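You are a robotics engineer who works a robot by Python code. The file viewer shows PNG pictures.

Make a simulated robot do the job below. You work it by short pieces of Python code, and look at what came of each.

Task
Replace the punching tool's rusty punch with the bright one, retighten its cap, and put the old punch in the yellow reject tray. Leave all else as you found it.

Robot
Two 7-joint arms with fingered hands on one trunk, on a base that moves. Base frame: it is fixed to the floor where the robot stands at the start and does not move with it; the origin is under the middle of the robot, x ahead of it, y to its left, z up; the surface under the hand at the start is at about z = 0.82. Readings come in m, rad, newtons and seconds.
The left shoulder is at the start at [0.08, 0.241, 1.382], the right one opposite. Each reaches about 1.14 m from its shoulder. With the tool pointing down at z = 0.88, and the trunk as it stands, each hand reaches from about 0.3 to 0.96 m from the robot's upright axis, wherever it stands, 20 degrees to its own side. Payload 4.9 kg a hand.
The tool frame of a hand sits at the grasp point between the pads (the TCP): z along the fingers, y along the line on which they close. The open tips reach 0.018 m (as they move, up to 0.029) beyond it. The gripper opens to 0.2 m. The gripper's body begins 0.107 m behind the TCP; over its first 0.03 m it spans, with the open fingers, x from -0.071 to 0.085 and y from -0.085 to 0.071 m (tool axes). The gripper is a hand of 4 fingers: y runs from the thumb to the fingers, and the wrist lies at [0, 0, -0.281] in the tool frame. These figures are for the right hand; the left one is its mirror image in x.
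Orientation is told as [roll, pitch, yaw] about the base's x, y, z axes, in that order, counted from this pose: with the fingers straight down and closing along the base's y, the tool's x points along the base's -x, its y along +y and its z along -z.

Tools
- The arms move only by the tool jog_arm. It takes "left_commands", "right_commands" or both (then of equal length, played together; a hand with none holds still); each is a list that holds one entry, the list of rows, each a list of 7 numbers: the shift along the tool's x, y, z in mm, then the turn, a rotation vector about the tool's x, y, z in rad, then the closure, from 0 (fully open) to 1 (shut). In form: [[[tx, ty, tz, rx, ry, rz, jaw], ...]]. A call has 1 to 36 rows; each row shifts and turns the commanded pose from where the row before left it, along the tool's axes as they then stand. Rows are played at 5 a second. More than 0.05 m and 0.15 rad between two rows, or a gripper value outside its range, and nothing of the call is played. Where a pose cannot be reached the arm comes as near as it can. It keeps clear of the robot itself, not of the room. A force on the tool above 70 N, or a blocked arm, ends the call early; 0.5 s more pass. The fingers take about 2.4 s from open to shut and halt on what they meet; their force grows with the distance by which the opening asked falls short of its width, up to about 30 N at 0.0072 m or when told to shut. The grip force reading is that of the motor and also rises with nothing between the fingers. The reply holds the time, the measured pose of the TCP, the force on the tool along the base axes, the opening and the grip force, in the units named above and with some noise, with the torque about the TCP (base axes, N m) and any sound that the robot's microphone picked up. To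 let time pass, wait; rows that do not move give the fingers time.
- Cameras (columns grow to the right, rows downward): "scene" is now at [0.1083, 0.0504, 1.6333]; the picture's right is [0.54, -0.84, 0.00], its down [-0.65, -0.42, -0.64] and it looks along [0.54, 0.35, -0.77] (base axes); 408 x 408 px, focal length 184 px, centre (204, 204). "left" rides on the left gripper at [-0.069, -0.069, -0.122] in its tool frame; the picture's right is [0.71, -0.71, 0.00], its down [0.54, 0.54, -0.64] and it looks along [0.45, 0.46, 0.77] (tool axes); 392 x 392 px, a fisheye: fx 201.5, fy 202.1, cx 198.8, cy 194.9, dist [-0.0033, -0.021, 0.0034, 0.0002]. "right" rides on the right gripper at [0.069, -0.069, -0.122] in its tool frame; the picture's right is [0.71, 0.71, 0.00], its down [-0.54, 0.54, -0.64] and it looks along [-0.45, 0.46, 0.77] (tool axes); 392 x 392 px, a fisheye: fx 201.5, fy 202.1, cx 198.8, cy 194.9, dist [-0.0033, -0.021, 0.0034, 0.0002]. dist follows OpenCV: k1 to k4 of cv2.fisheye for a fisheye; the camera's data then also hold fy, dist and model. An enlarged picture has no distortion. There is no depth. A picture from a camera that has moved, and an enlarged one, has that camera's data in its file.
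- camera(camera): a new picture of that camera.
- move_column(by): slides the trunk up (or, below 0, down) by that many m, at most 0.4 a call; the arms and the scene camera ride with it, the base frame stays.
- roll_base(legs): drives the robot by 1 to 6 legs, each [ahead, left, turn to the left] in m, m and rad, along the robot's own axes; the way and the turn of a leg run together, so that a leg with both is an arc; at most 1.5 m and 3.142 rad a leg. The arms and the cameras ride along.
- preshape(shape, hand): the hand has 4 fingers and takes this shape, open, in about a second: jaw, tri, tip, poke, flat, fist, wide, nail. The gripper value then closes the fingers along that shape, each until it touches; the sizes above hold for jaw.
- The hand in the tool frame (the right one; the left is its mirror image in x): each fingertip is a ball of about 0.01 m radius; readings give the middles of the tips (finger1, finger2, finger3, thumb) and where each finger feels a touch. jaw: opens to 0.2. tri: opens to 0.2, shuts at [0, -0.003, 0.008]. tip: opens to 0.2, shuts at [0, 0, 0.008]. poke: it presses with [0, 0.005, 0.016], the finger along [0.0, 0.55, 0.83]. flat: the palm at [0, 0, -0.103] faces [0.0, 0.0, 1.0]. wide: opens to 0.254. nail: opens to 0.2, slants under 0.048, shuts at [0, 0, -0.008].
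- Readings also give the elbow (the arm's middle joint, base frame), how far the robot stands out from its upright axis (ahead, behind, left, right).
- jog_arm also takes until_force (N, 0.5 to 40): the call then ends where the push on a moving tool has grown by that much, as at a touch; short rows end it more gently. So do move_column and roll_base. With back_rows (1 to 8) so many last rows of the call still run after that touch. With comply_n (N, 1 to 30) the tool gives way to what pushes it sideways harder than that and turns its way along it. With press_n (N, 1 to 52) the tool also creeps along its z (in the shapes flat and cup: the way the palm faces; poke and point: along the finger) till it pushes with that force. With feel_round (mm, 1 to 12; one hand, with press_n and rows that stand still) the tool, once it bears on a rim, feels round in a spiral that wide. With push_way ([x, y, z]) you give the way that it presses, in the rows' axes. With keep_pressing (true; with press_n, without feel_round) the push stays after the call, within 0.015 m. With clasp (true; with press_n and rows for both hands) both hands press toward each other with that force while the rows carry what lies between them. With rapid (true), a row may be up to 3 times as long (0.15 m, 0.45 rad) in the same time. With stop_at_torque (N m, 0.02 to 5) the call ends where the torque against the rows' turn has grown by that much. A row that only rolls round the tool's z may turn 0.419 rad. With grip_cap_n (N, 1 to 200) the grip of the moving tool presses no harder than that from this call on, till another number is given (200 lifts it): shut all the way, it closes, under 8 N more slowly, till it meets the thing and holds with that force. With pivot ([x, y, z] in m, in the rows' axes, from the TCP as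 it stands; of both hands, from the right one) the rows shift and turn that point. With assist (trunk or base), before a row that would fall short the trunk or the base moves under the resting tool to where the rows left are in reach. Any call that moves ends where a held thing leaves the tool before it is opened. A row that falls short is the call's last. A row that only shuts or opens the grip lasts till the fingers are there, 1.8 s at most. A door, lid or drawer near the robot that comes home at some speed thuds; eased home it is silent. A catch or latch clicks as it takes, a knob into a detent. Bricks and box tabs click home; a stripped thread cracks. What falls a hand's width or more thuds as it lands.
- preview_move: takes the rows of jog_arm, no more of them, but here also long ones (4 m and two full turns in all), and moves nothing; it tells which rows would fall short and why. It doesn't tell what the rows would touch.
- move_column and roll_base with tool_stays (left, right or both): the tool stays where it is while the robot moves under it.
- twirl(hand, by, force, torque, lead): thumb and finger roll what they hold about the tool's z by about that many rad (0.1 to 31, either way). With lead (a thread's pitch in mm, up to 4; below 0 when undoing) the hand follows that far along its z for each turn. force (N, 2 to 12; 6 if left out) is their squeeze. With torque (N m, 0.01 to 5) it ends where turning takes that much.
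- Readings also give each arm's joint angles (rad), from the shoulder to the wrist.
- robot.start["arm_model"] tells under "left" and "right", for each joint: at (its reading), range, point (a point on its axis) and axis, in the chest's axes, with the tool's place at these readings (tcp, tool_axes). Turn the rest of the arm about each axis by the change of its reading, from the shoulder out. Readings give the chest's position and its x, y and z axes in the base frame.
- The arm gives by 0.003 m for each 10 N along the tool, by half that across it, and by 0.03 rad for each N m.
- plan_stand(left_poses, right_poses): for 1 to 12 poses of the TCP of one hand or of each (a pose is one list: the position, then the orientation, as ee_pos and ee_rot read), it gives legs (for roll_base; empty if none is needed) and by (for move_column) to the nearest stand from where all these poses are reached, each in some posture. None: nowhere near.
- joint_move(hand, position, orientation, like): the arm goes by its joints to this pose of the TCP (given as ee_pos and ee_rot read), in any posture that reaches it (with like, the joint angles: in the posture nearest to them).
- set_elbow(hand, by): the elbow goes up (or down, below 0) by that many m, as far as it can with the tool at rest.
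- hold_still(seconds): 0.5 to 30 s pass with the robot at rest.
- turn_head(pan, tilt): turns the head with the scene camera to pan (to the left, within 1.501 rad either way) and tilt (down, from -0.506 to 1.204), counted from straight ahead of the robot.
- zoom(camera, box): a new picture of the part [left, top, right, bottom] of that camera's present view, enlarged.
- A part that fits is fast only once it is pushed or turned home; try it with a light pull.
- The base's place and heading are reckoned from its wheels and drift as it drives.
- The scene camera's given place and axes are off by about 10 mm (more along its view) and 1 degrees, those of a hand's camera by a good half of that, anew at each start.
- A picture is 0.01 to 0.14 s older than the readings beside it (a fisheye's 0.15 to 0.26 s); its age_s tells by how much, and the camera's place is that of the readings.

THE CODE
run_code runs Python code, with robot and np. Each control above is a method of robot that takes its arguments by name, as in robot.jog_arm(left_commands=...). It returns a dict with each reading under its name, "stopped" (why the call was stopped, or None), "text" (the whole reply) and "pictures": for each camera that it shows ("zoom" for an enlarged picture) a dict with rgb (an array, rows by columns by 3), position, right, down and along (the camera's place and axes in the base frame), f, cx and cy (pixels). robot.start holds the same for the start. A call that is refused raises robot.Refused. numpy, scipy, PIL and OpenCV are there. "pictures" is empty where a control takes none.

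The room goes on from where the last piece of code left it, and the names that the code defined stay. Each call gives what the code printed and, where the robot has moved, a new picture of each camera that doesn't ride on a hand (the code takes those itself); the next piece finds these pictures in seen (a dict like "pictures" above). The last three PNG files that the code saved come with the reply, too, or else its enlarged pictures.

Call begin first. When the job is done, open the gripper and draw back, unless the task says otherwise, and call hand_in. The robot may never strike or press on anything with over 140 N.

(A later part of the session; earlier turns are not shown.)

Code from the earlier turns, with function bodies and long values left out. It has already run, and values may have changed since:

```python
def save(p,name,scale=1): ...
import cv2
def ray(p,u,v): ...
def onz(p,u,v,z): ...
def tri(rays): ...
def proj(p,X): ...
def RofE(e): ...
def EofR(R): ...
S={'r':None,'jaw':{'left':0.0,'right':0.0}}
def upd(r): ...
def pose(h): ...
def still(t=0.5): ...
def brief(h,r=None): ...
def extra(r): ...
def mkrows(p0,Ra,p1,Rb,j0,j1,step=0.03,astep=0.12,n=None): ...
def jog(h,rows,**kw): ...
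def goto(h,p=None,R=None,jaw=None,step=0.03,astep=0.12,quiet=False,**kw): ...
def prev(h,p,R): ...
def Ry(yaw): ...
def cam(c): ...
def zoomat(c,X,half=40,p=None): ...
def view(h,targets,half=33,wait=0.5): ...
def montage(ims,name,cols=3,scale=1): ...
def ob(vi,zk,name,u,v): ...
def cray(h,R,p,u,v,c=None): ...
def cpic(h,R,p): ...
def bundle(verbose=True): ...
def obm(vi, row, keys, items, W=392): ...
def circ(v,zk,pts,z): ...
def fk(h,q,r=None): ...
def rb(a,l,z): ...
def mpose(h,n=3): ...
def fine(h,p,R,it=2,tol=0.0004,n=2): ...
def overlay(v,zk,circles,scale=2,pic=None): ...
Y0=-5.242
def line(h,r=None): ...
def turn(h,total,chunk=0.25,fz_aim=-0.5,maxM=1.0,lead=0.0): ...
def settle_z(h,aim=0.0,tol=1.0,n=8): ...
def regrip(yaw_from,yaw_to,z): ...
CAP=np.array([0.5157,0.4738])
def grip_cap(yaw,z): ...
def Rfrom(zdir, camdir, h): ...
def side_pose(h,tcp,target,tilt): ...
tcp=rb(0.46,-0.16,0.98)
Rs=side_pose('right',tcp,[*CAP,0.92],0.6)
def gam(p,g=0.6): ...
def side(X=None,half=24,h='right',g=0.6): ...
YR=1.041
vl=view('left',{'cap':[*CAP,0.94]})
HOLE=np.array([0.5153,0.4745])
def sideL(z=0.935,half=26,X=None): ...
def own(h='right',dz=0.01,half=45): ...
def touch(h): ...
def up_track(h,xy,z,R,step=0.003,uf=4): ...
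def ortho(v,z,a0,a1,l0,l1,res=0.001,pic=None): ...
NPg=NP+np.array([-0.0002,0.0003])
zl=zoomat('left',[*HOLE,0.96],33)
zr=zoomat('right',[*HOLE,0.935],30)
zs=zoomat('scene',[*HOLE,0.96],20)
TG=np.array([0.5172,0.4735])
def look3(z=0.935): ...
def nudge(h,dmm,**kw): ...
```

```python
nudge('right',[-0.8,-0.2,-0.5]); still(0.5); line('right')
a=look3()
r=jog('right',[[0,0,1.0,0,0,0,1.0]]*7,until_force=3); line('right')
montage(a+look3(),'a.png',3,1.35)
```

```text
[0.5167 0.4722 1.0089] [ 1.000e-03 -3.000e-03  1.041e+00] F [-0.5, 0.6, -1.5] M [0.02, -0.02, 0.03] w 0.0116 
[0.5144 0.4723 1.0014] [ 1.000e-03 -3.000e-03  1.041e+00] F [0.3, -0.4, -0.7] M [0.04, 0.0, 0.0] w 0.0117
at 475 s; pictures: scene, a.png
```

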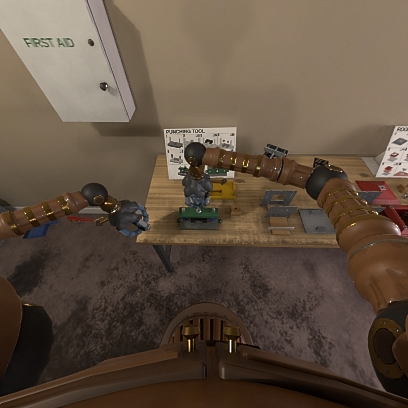

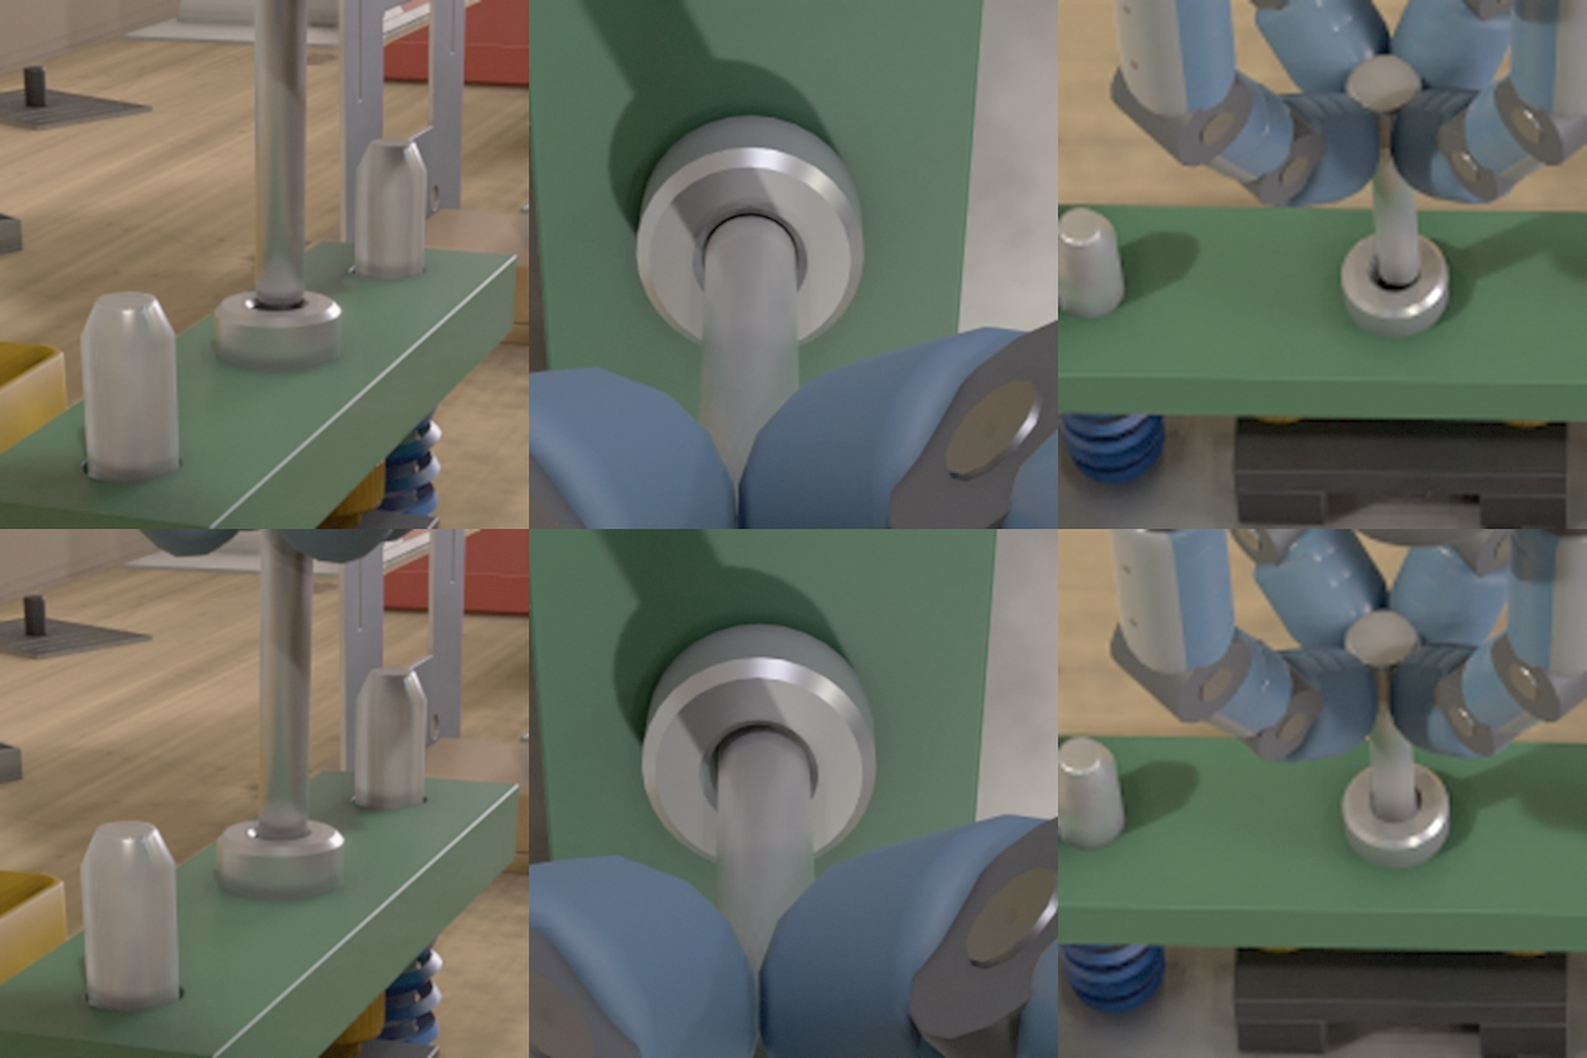

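```python
TG=np.array([0.5165,0.4735]); ims=[]
for z in (0.990,0.975,0.962,0.955,0.948):
    r=goto('right',[*TG,z],Ry(YR),step=0.0015,until_force=3,quiet=True); line('right')
    if r['stopped']: break
touch('right')
montage([sideL(0.92,33),gam(zoomat('scene',[*HOLE,0.92],25))['rgb'][:392,:392]],'a.png',2,2)
```

```text
[0.5181 0.4741 0.99  ] [ 1.000e-03 -1.000e-03  1.041e+00] F [-0.4, -0.6, -0.3] M [0.01, 0.04, -0.01] w 0.0129 
[0.5157 0.4738 0.975 ] [ 1.000e-03 -1.000e-03  1.041e+00] F [0.5, -1.2, -1.7] M [0.02, 0.0, -0.01] w 0.0113 
[0.5178 0.4722 0.9606] [ 3.000e-03 -1.000e-03  1.049e+00] F [-1.1, 0.4, -0.8] M [0.0, 0.01, 0.02] w 0.0111 
[0.5161 0.4741 0.9578] [1.000e-03 1.000e-03 1.041e+00] F [1.4, -0.9, -1.4] M [-0.04, -0.01, 0.01] w 0.0111 
[0.5166 0.4739 0.9458] [-0.007 -0.002  1.04 ] F [-0.4, 0.0, -0.1] M [0.01, 0.0, -0.03] w 0.0111 
  tips [[0.0151, 0.0014, 0.007], [-0.0005, 0.0184, 0.0071], [-0.015, 0.0008, 0.0082], [-0.0005, -0.0123, 0.0083]]
  touch [[0.0084, 0.0018, 0.0076], [0.0003, 0.011, 0.0066], [-0.0082, 0.0016, 0.008], [-0.0003, -0.0063, 0.0077]] gf 13.9
at 486 s; pictures: scene, a.png
```

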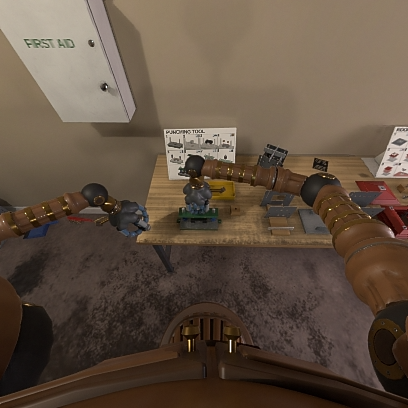

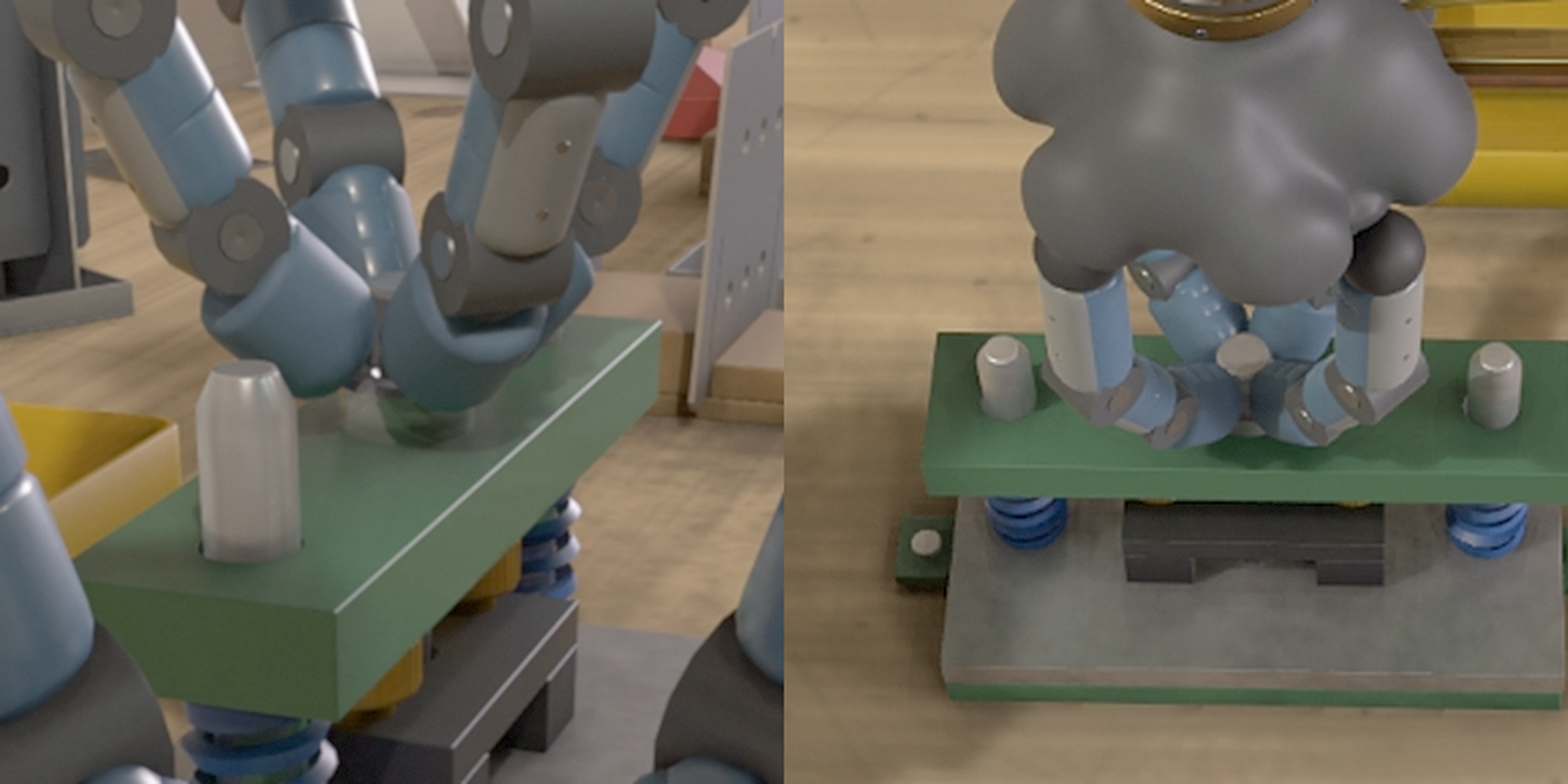

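```python
r=jog('right',[[0,0,0.5,0,0,0,1.0]]*7,until_force=3); line('right'); touch('right')
r=jog('right',[[0,0,0,0,0,0,0.90],[0,0,0,0,0,0,0.82]]); line('right')
goto('right',[*TG,1.02],Ry(YR),step=0.01,until_force=4,quiet=True); line('right')
goto('right',[*TG,1.03],Ry(YR),jaw=0.5,quiet=True)
vl2=view('left',{'cap':[*CAP,0.94]}); v2=view('right',{'cap':[*CAP,0.94]})
montage([gam(vl['z']['cap'])['rgb'][::-1,::-1],gam(vl2['z']['cap'])['rgb'][::-1,::-1]],'a.png',2,2); save(gam(v2['z']['cap']),'b.png',1.5)
```

```text
[0.5171 0.4732 0.9432] [-0.007 -0.002  1.04 ] F [0.0, -0.1, -1.0] M [0.0, 0.03, -0.02] w 0.0111 stopped in row 7 (right hand): the force on the tool changed by as much as was asked; the commanded pose now lies on the row's line, as far along as the tool got
  tips [[0.0151, 0.0014, 0.007], [-0.0005, 0.0184, 0.0071], [-0.015, 0.0008, 0.0082], [-0.0005, -0.0123, 0.0083]]
  touch [[0.0081, 0.0016, 0.0085], [0.0004, 0.0111, 0.0066], [-0.0083, 0.0028, 0.0084], [-0.0003, -0.0059, 0.0086]] gf 14.6
[0.5168 0.4727 0.9434] [-0.007 -0.002  1.04 ] F [0.4, 1.1, 0.2] M [-0.01, -0.01, -0.01] w 0.0358 
[0.517  0.4745 1.0208] [-0.002  0.004  1.04 ] F [-0.6, 0.2, 0.1] M [0.0, 0.0, -0.04] w 0.0356
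at 495 s; pictures: scene, a.png, b.png
```

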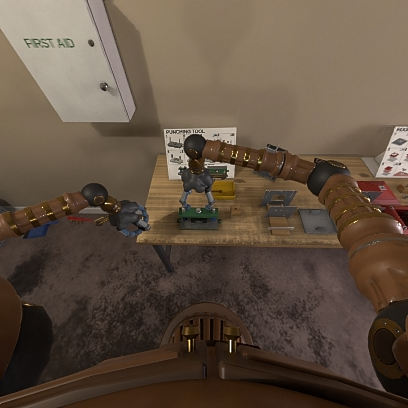

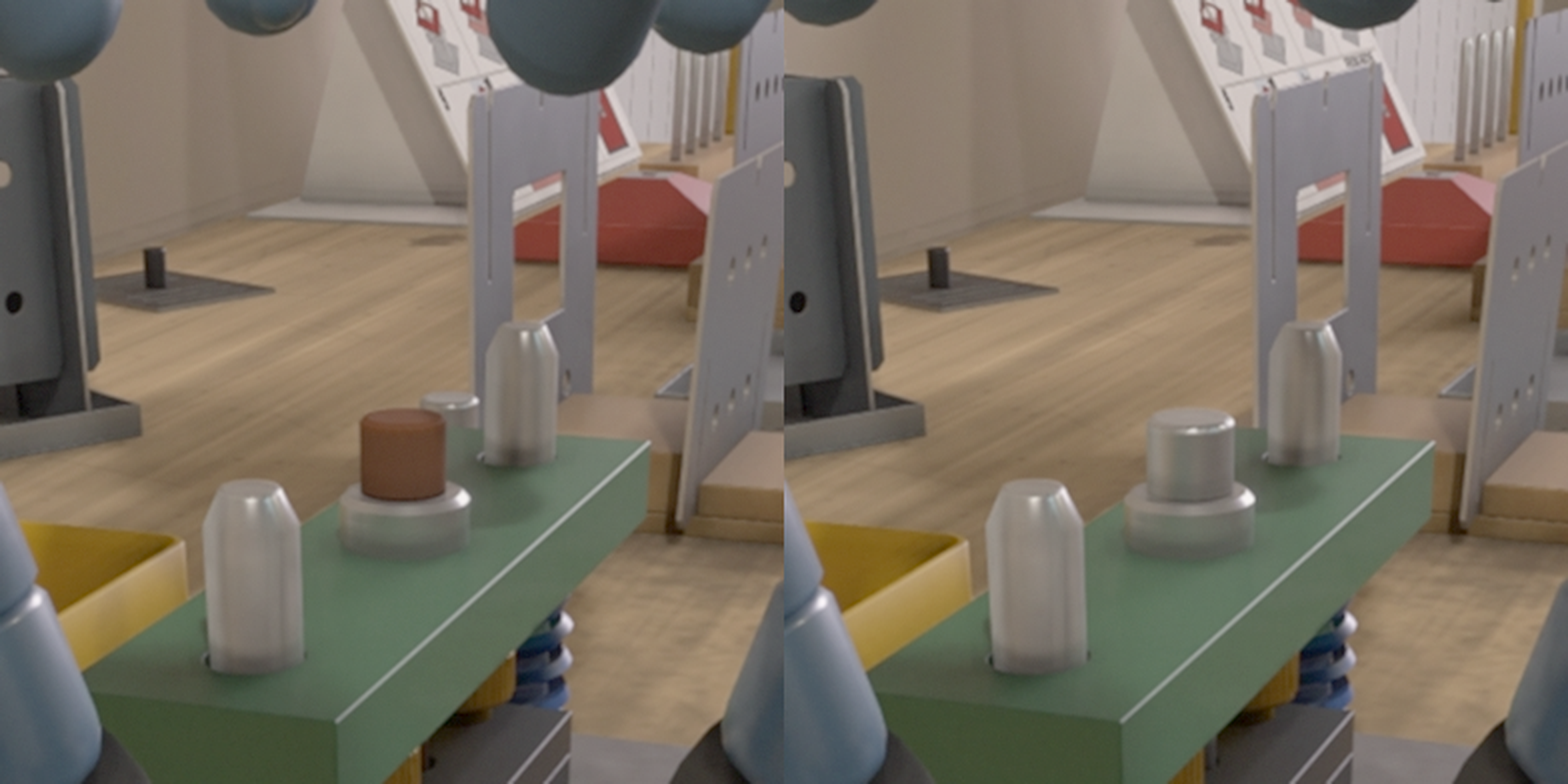

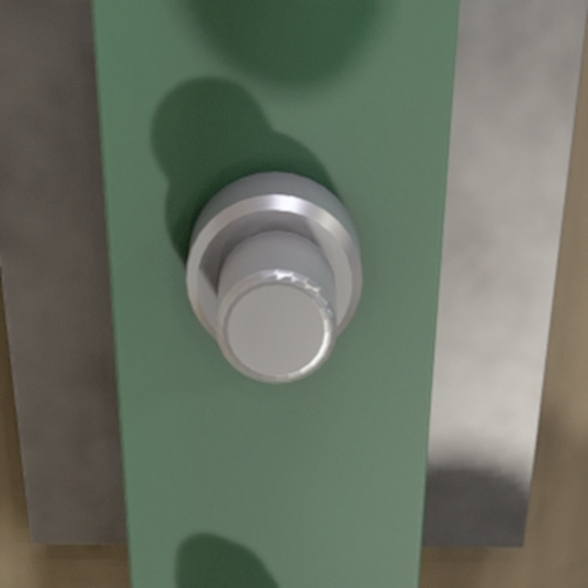

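```python
goto('right',[*TG,1.06],Ry(YR),quiet=True)
goto('right',rb(0.52,-0.16,1.06),Ry(0.4),quiet=True)
goto('right',rb(0.47,-0.16,1.03),Rs,jaw=0.0,quiet=True); line('right')
goto('right',tcp,Rs,step=0.015,until_force=6,quiet=True); line('right')
goto('left',rb(0.54,0.31,1.05),Ry(-3.0),step=0.02,quiet=True)
goto('left',rb(0.58,0.20,1.06),Ry(-1.6),quiet=True)
CG=np.array([0.5153,0.4735])
goto('left',[*CG,1.04],Ry(-0.525),quiet=True)
goto('left',[*CG,0.985],Ry(-0.525),step=0.005,until_force=3,quiet=True)
fine('left',[*CG,0.985],Ry(-0.525),it=2,n=1); touch('left'); print(S['r']['left_joint angles'])
def look2(z=0.945):
    return [side([*CAP,z],26),cv2.resize(gam(zoomat('scene',[*CAP,z],14))['rgb'],(392,392))]
montage(look2(),'a.png',2,2)
```

```text
[0.4211 0.2367 1.0298] [ 0.451 -0.419  0.276] F [-0.7, -0.6, -0.9] M [-0.05, 0.02, -0.03] w 0.1978 
[0.4098 0.2316 0.9811] [ 0.452 -0.407  0.275] F [-0.1, -0.1, 0.3] M [0.01, -0.01, -0.01] w 0.1978 
left fine: err mm [ 2.4 -0.3 -1.2] ang 0.0054 F [-0.2  1.  -2.6] M [ 0.   -0.02  0.  ]
  tips [[-0.0244, -0.0003, 0.007], [-0.0008, 0.0264, 0.0069], [0.0267, 0.0002, 0.0066], [-0.0002, -0.0251, 0.007]]
  touch [[-0.0189, 0.0002, 0.0068], [-0.0002, 0.0193, 0.0074], [0.0205, -0.0002, 0.0061], [0.0006, -0.0195, 0.0068]] gf 30.1
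[0.569, 1.117, -1.602, 1.803, 1.115, -1.642, 2.009]
at 516 s; pictures: scene, a.png
```

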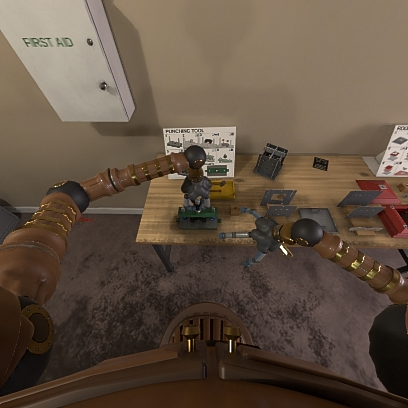

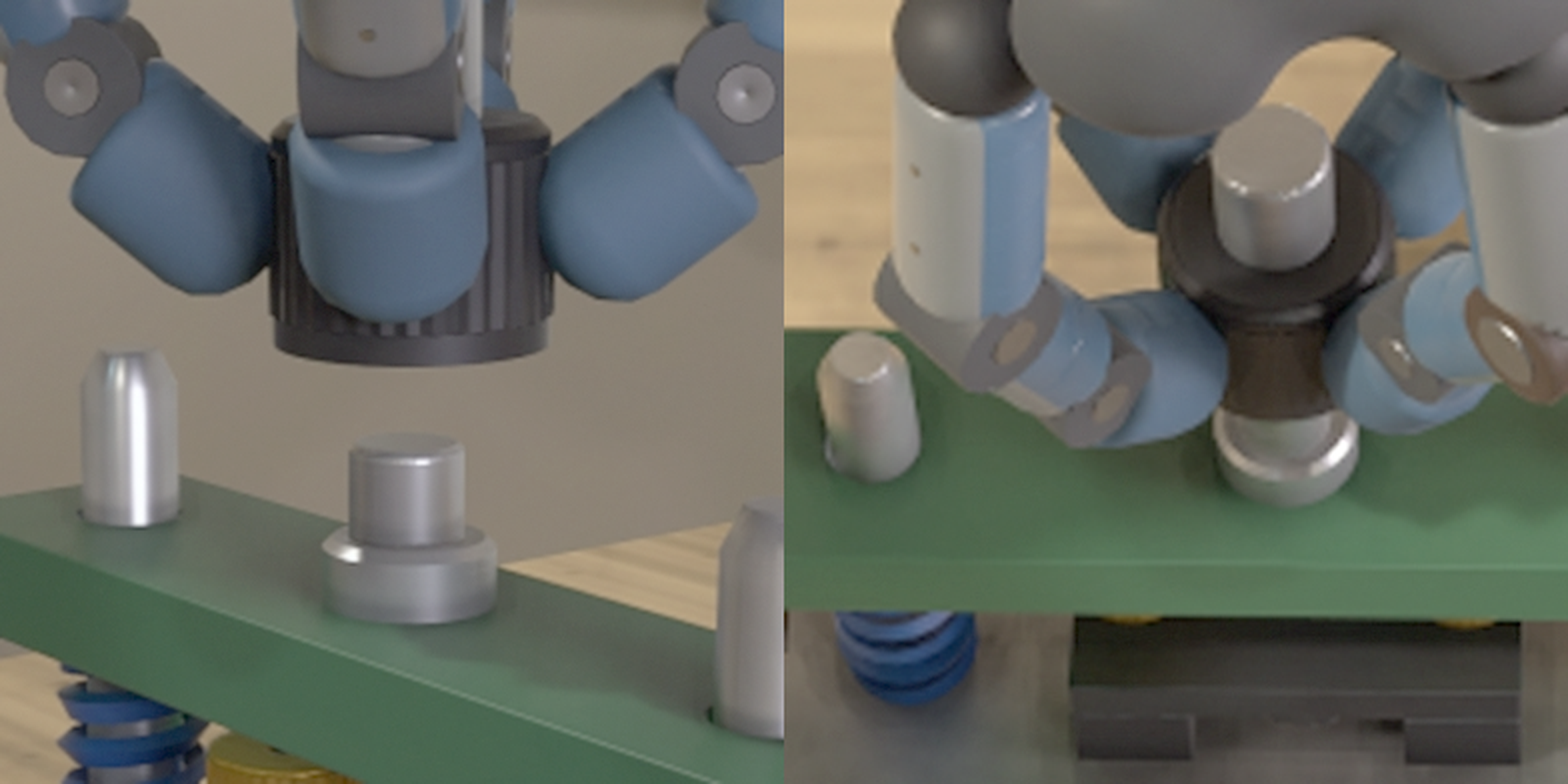

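```python
r=jog('left',[[0,0,2.0,0,0,0,1.0]]*11,until_force=3); line('left')
still(0.5)
montage(look2(0.935),'a.png',2,2)
```

```text
[0.5149 0.4724 0.9609] [ 0.005  0.    -0.527] F [-0.6, -0.3, -2.2] M [-0.03, 0.0, 0.0] w 0.0347
at 519 s; pictures: scene, a.png
```

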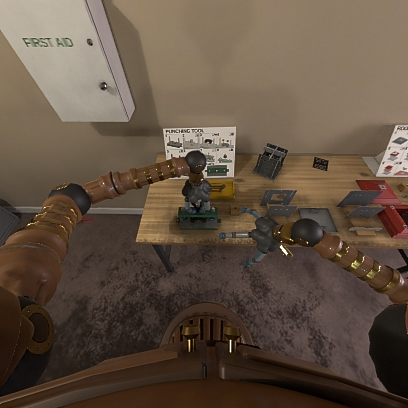

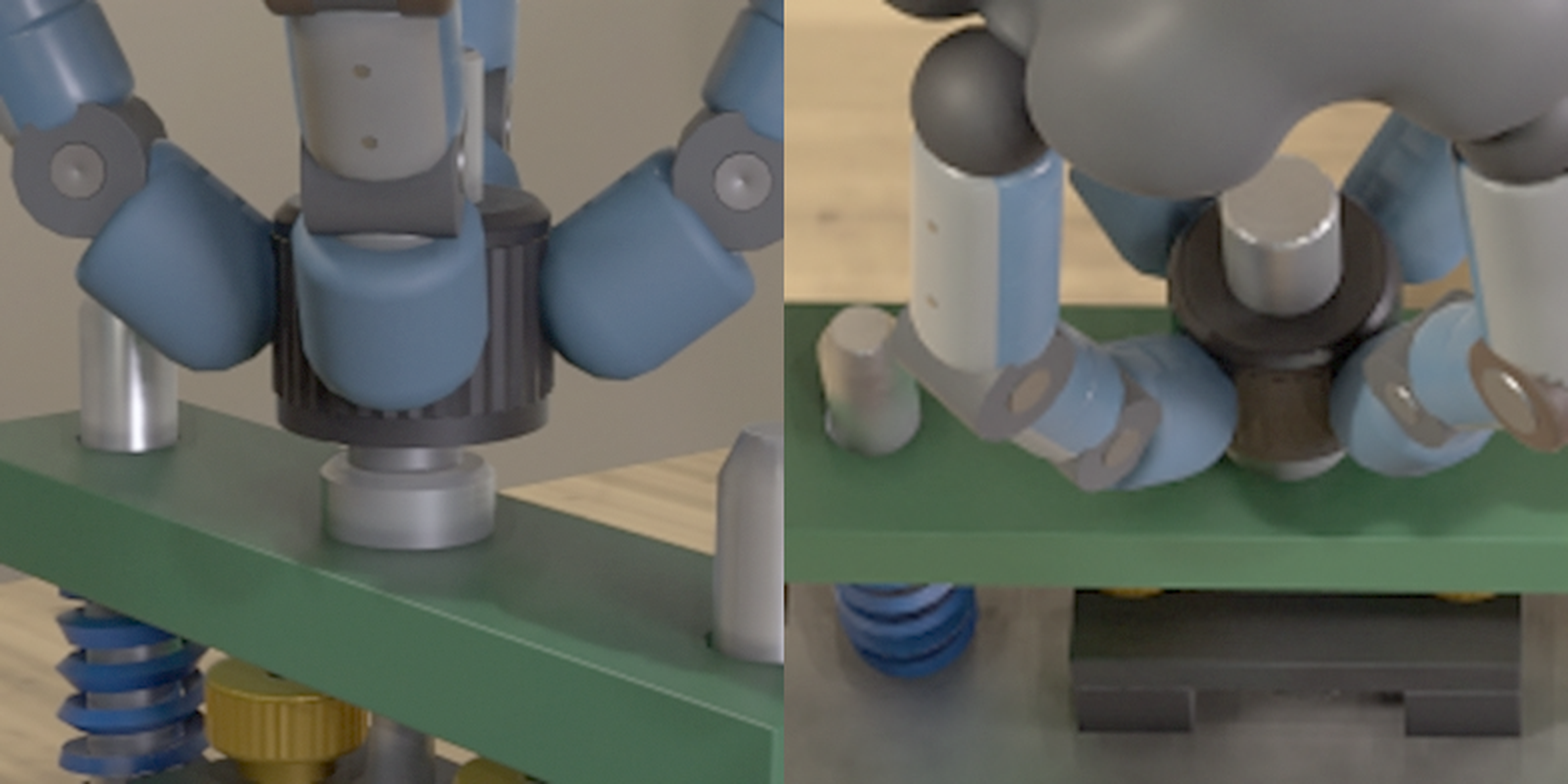

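```python
nudge('left',[-0.3,0.6,-1.0]); line('left')
r=jog('left',[[0,0,0.8,0,0,0,1.0]]*14,until_force=5); line('left')
still(0.5); line('left')
montage(look2(0.935),'a.png',2,2)
```

```text
[0.5167 0.4727 0.9609] [ 0.005  0.    -0.527] F [-0.7, -1.2, -2.0] M [-0.01, 0.02, -0.04] w 0.0347 
[0.5147 0.4719 0.9503] [ 0.003  0.001 -0.525] F [0.7, 0.7, 2.6] M [-0.03, 0.05, -0.02] w 0.0348 
[0.5146 0.4718 0.9504] [ 0.003  0.001 -0.525] F [-0.3, 0.3, 2.5] M [-0.07, 0.02, 0.03] w 0.0347
at 524 s; pictures: scene, a.png
```

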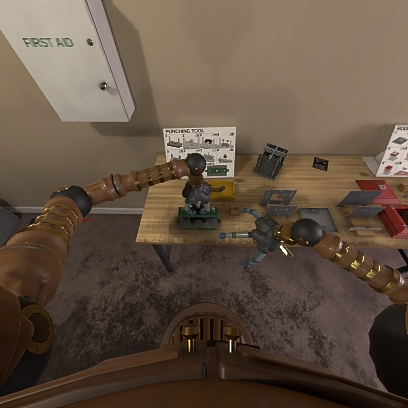

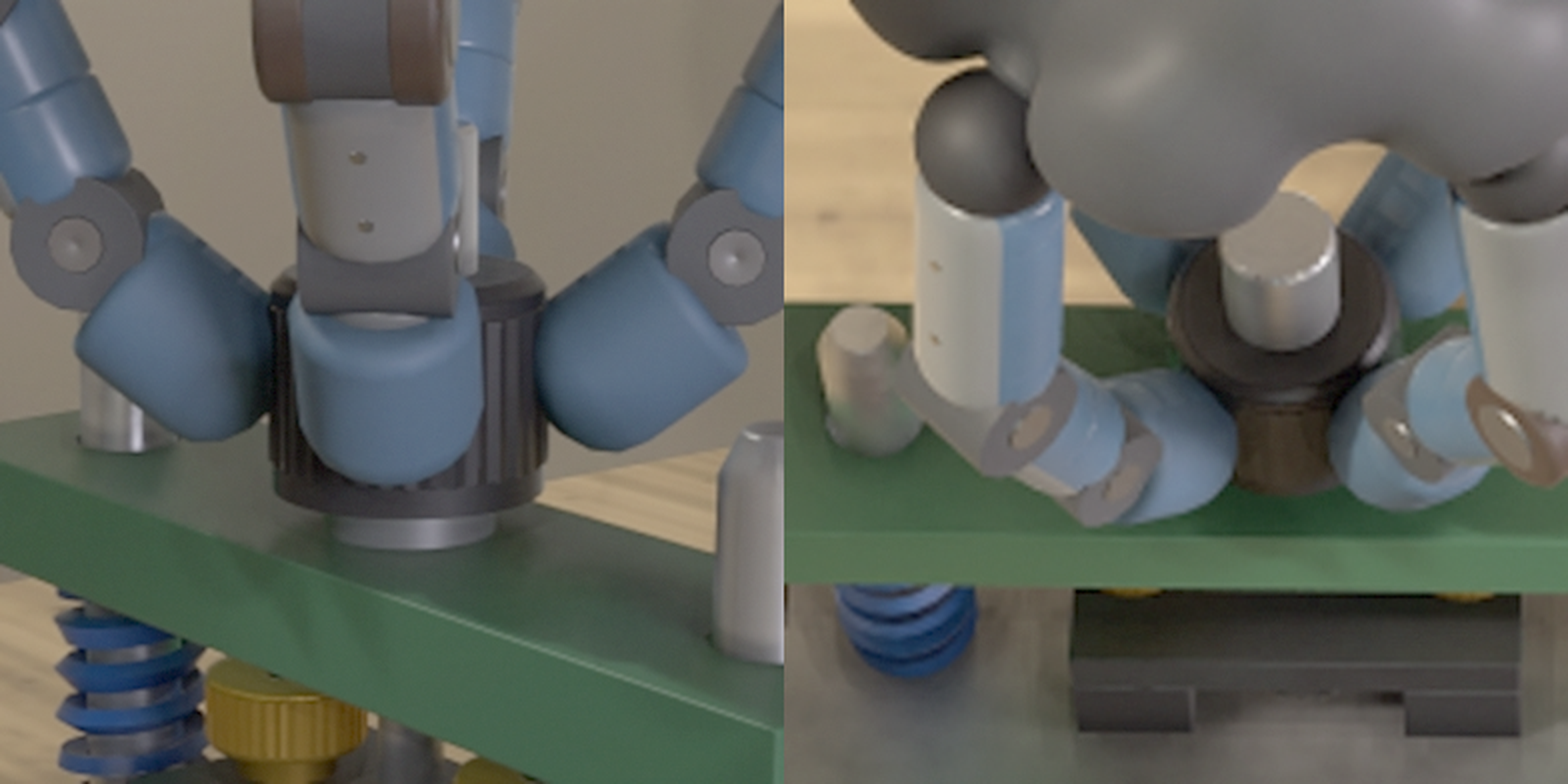

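```python
ims=[side()]
for k in range(3):
    ok=turn('left',1.5708,0.26,fz_aim=2.0,lead=1.0,maxM=0.3); ims.append(side())
    if not ok: break
montage(ims,'a.png',2,1.5)
```

```text
[0.5149 0.4718 0.9502] [ 0.     0.004 -0.788] F [0.9, 1.0, 2.2] M [-0.01, 0.0, 0.03] w 0.035 
[0.5148 0.472  0.9501] [ 0.     0.005 -1.045] F [1.6, -2.0, 2.2] M [-0.04, 0.07, 0.05] w 0.0345 
[0.515  0.472  0.9499] [-0.002  0.003 -1.309] F [-0.2, 0.2, 4.6] M [0.04, 0.07, 0.0] w 0.0348 
[0.5147 0.4722 0.95  ] [-0.003  0.007 -1.574] F [0.0, -0.9, 1.9] M [-0.03, 0.02, 0.03] w 0.0347 
[0.5145 0.4722 0.9499] [-0.006  0.004 -1.835] F [1.1, 0.3, 3.2] M [0.04, 0.0, 0.07] w 0.035 
[0.5146 0.4724 0.9498] [-4.000e-03  1.000e-03 -2.099e+00] F [1.0, -0.7, 2.6] M [0.05, -0.02, 0.04] w 0.0351 
[0.5143 0.4723 0.9498] [-0.004  0.004 -2.356] F [1.3, 1.9, 2.3] M [0.07, 0.0, 0.05] w 0.0351 
[0.5156 0.4728 0.9508] [-0.008  0.003 -2.618] F [0.8, 0.4, 1.4] M [0.04, 0.02, 0.05] w 0.035 
[0.5158 0.473  0.9509] [-0.003  0.    -2.884] F [-0.3, 0.8, -0.7] M [0.09, -0.03, 0.04] w 0.0351 
[0.5161 0.4725 0.9508] [-3.000e-03  0.000e+00  3.141e+00] F [-1.3, 1.9, -0.4] M [0.07, -0.03, -0.01] w 0.0351 
[0.5162 0.4723 0.951 ] [-7.000e-03  1.000e-03  2.877e+00] F [-0.7, -1.1, 2.4] M [0.03, -0.02, 0.01] w 0.0351 
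[0.5162 0.4722 0.951 ] [-9.00e-03  2.00e-03  2.62e+00] F [0.5, 2.4, 2.5] M [-0.01, -0.06, 0.0] w 0.0351 
[0.5158 0.4721 0.951 ] [-7.000e-03 -2.000e-03  2.355e+00] F [0.5, 3.0, 0.4] M [0.02, -0.02, 0.04] w 0.0348 
[0.5158 0.4719 0.9508] [-0.011 -0.005  2.098] F [1.9, 1.5, 2.1] M [-0.02, -0.07, 0.03] w 0.0348 
[0.5157 0.4721 0.9507] [-0.006 -0.003  1.827] F [2.9, 0.9, 3.8] M [0.02, -0.14, 0.04] w 0.0348 
[0.5161 0.472  0.9506] [-0.005 -0.003  1.569] F [0.1, 0.5, 0.8] M [-0.02, -0.03, 0.07] w 0.0349 
[0.5161 0.4719 0.9505] [-0.004 -0.004  1.31 ] F [0.4, -0.5, 2.9] M [-0.05, -0.03, 0.06] w 0.0349 
[0.5161 0.4718 0.9505] [-1.000e-03 -2.000e-03  1.047e+00] F [0.4, 0.6, 2.5] M [-0.06, -0.08, 0.03] w 0.0349
at 544 s; pictures: scene, a.png
```

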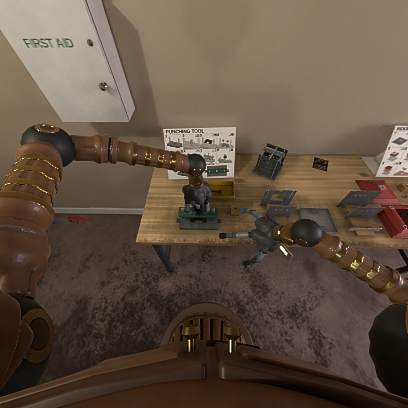

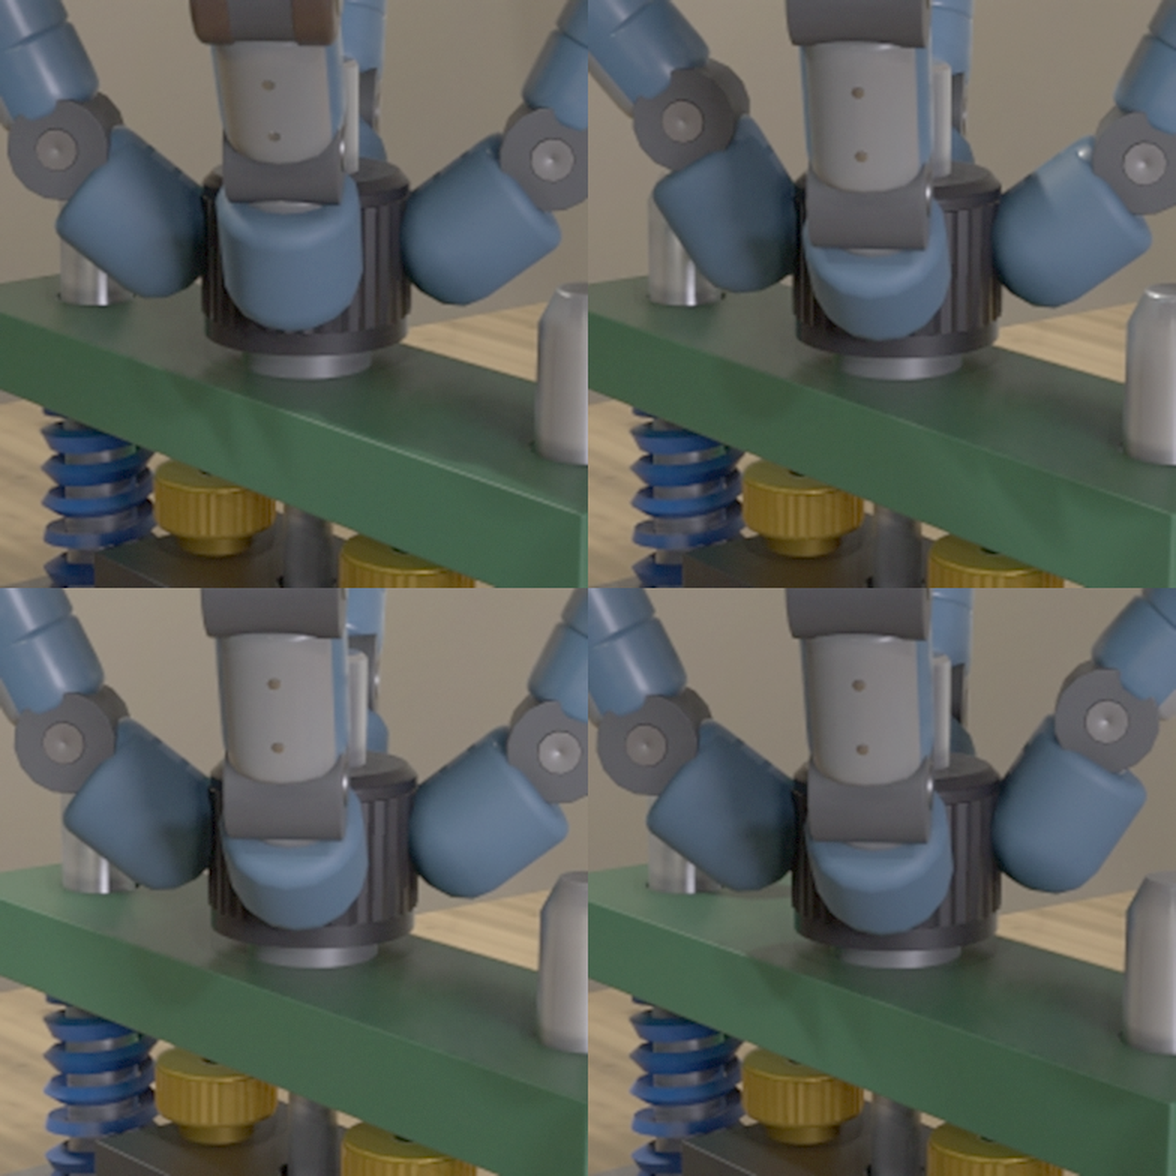

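```python
def turn2(h,total,chunk=0.26,fz_aim=1.0,maxM=0.15,lead=1.0,st=0.15,verbose=False):
    n=int(round(abs(total)/chunk)); d=total/n; Ms=[];Fs=[]
    for i in range(n):
        r=S['r']; F=np.array(r[h+'_contact_force']); p,R=pose(h)
        corr=np.array([0.07*F[0],0.07*F[1],0.15*(F[2]-fz_aim)])*(np.abs([F[0],F[1],F[2]-fz_aim])>1.2)
        corr=np.clip(corr,-0.8,0.8); t=R.T@corr; t[2]+=lead*d/(2*np.pi)
        k=max(1,int(np.ceil(abs(d)/0.07)))
        rows=[[float(t[0]),float(t[1]),float(t[2]),0,0,d/k,S['jaw'][h]]]+[[0,0,0,0,0,d/k,S['jaw'][h]]]*(k-1)
        r=jog(h,rows,stop_at_torque=st); Ms.append(r[h+'_moment'][2]); Fs.append(r[h+'_contact_force'][2])
        if verbose: line(h)
        if r['stopped'] or abs(r[h+'_moment'][2])>maxM or np.linalg.norm(r[h+'_contact_force'])>20:
            print('halt',Ms,Fs); line(h); return False
    print('Mz',Ms,'Fz',Fs); line(h); return True
CAP=np.array([0.5155,0.4735]); IN=0.75; ims=[]
for z in (0.9505,0.950):
    regrip(Y0,-0.532,z)
    ok=turn2('left',4.712); ims.append(side())
    if not ok: break
    IN+=0.75
print(IN); montage(ims,'a.png',2,1.5)
```

```text
[0.5161 0.4718 0.9508] [-0.003 -0.003  1.05 ] F [-0.3, 0.1, 0.0] M [0.01, 0.0, -0.01] w 0.0553 
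[0.5139 0.4755 0.9729] [ 0.     0.009 -0.529] F [0.0, 0.1, -1.5] M [0.02, -0.01, 0.0] w 0.0554 
left fine: err mm [-0.7 -0.1  0.8] ang 0.0066 F [-0.1  0.2 -0.3] M [0.   0.04 0.04]
[0.5191 0.4739 0.951 ] [-0.002  0.002 -0.538] F [0.7, 0.3, 0.4] M [0.0, -0.04, 0.0] w 0.0554 
left fine: err mm [0.  1.1 0.8] ang 0.0078 F [-0.7 -0.3 -0.6] M [0.01 0.01 0.03]
[0.5153 0.4743 0.9512] [-0.004  0.004 -0.538] F [-0.5, 0.2, 0.0] M [-0.02, 0.01, -0.01] w 0.0341 
[0.5151 0.4737 0.9497] [-0.004  0.003 -0.534] F [-0.6, -1.0, 0.8] M [-0.01, 0.03, 0.0] w 0.035 
Mz [0.06, 0.02, 0.03, 0.06, 0.02, 0.03, 0.04, 0.02, 0.05, 0.03, 0.05, 0.05, 0.03, 0.03, 0.05, 0.04, 0.06, 0.04] Fz [0.9, 2.9, 0.5, -0.1, 0.1, -0.6, 1.1, -0.3, 0.0, 0.7, -0.1, 0.3, -0.3, -0.5, 0.0, -0.6, -0.3, 0.4]
[0.5152 0.4736 0.9483] [0.003 0.003 1.043] F [1.3, -0.1, 0.4] M [0.03, -0.08, 0.04] w 0.034 
[0.5164 0.4734 0.9477] [4.000e-03 1.000e-03 1.031e+00] F [-0.1, 0.2, 0.6] M [0.01, 0.01, 0.02] w 0.0557 
[0.5142 0.4732 0.9741] [ 0.004 -0.001 -0.526] F [0.6, -0.6, 0.1] M [-0.05, 0.04, -0.01] w 0.0557 
left fine: err mm [-0.6 -0.9  1.3] ang 0.0062 F [0.2 0.8 0.2] M [0.01 0.   0.01]
[0.5164 0.474  0.95  ] [ 0.003  0.006 -0.536] F [-0.3, -0.2, -0.6] M [-0.05, 0.0, 0.02] w 0.0557 
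left fine: err mm [0.5 1.2 1. ] ang 0.0062 F [-0.1 -0.6  0. ] M [ 0.01 -0.03  0.01]
[0.516  0.4745 0.9505] [-0.002  0.002 -0.537] F [0.7, -0.2, -0.6] M [-0.03, -0.01, 0.03] w 0.0334 
[0.5153 0.473  0.9481] [-0.004  0.003 -0.537] F [0.5, -2.7, -3.2] M [-0.09, 0.01, 0.03] w 0.0336 
Mz [0.04, 0.03, 0.04, 0.01, 0.02, 0.05, 0.06, 0.03, 0.05, 0.03, 0.03, -0.02, 0.06, 0.07, 0.04, 0.07, 0.06, 0.04] Fz [-0.6, -1.0, 0.0, -1.4, 0.3, -0.4, -0.4, 3.9, -0.4, -0.8, 2.2, -0.8, -0.2, -0.7, 1.7, -0.1, -0.1, 0.6]
[0.5164 0.4742 0.9485] [0.002 0.002 1.034] F [-1.6, -1.2, 0.6] M [0.03, 0.04, 0.04] w 0.0338 
2.25
at 621 s; pictures: scene, a.png
```

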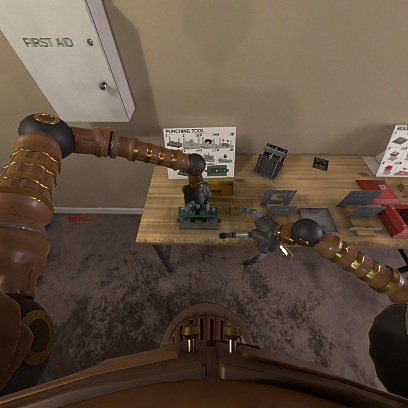

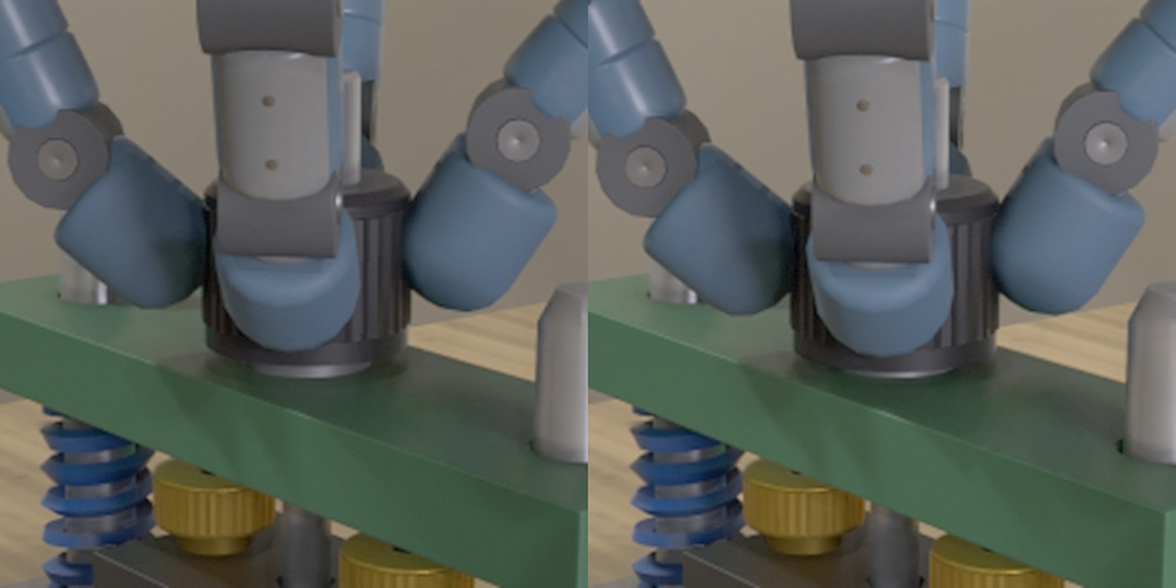

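```python
ims=[]
for z in (0.9495,0.949):
    regrip(Y0,-0.532,z)
    ok=turn2('left',4.712); ims.append(side())
    if not ok: break
    IN+=0.75
print(IN); montage(ims,'a.png',2,1.5)
```

```text
[0.5165 0.4743 0.9488] [0.002 0.    1.037] F [-0.5, 0.4, 0.7] M [0.0, 0.01, 0.01] w 0.0539 
[0.5147 0.4747 0.9727] [-0.005  0.001 -0.529] F [0.8, -0.2, 0.7] M [-0.01, -0.02, 0.03] w 0.0539 
left fine: err mm [-0.8 -3.9  1. ] ang 0.0102 F [ 0.1  0.9 -0.7] M [ 0.03  0.   -0.01]
[0.5151 0.4749 0.9501] [ 0.    -0.001 -0.531] F [-1.0, -0.1, 0.7] M [-0.05, -0.03, -0.01] w 0.0539 
left fine: err mm [-2.  -1.5 -0.3] ang 0.0032 F [ 0.7 -0.2  0.1] M [-0.02  0.01  0.01]
[0.5143 0.4732 0.9488] [ 0.    -0.001 -0.531] F [-0.6, -1.4, -0.2] M [-0.02, -0.03, 0.01] w 0.0337 
[0.5143 0.4733 0.9483] [-0.002 -0.003 -0.529] F [0.4, -1.4, 0.0] M [-0.06, -0.01, 0.04] w 0.0336 
Mz [0.06, 0.03, 0.06, 0.01, 0.04, 0.04, 0.07, 0.03, 0.05, 0.03, 0.04, 0.02, 0.03, 0.05, 0.06, 0.06, 0.03, 0.03] Fz [-0.3, 0.2, 0.4, -1.6, -2.3, -1.6, -0.3, -0.2, -0.3, -1.0, -0.3, 0.0, -0.5, -0.6, 0.4, 0.0, 1.4, -0.8]
[0.5169 0.4719 0.9474] [-0.004 -0.004  1.038] F [0.8, -3.3, -0.8] M [0.0, -0.04, 0.03] w 0.0334 
[0.5167 0.4727 0.9477] [-1.00e-03 -6.00e-03  1.04e+00] F [0.8, 0.1, -0.2] M [0.0, -0.02, -0.02] w 0.0533 
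[0.5149 0.474  0.9729] [ 0.    -0.002 -0.531] F [-0.7, 0.9, -0.6] M [0.0, -0.04, -0.01] w 0.0533 
left fine: err mm [ 0.4  0.6 -0.4] ang 0.0014 F [-0.4  0.   0. ] M [ 0.   -0.01  0.01]
[0.5141 0.4743 0.9506] [ 0.    -0.001 -0.533] F [-0.3, 0.6, -0.3] M [-0.04, 0.01, 0.0] w 0.0533 
left fine: err mm [0.2 0.5 0.9] ang 0.0014 F [ 0.7 -0.1  0.4] M [-0.02 -0.01  0.01]
[0.5154 0.4736 0.9498] [ 0.    -0.001 -0.533] F [-0.6, 0.0, 0.1] M [-0.06, 0.03, 0.04] w 0.0322 
[0.5158 0.4738 0.9493] [-0.004 -0.001 -0.535] F [-1.7, -2.3, -1.2] M [-0.07, 0.03, 0.04] w 0.0316 
Mz [0.05, 0.04, 0.03, 0.06, 0.04, 0.03, 0.02, 0.0, 0.0, 0.03, 0.03, 0.02, 0.08, 0.01, 0.07, 0.01, 0.05, 0.09] Fz [-0.3, -1.8, -0.9, 0.2, -0.1, 0.4, -1.4, -0.5, -0.4, -0.3, 0.8, -0.6, 0.5, -0.4, 0.4, -0.2, 2.8, -0.8]
[0.5166 0.4737 0.946 ] [ 1.00e-03 -1.00e-03  1.04e+00] F [3.4, 1.2, -0.8] M [0.05, -0.05, 0.09] w 0.0319 
3.75
at 695 s; pictures: scene, a.png
```

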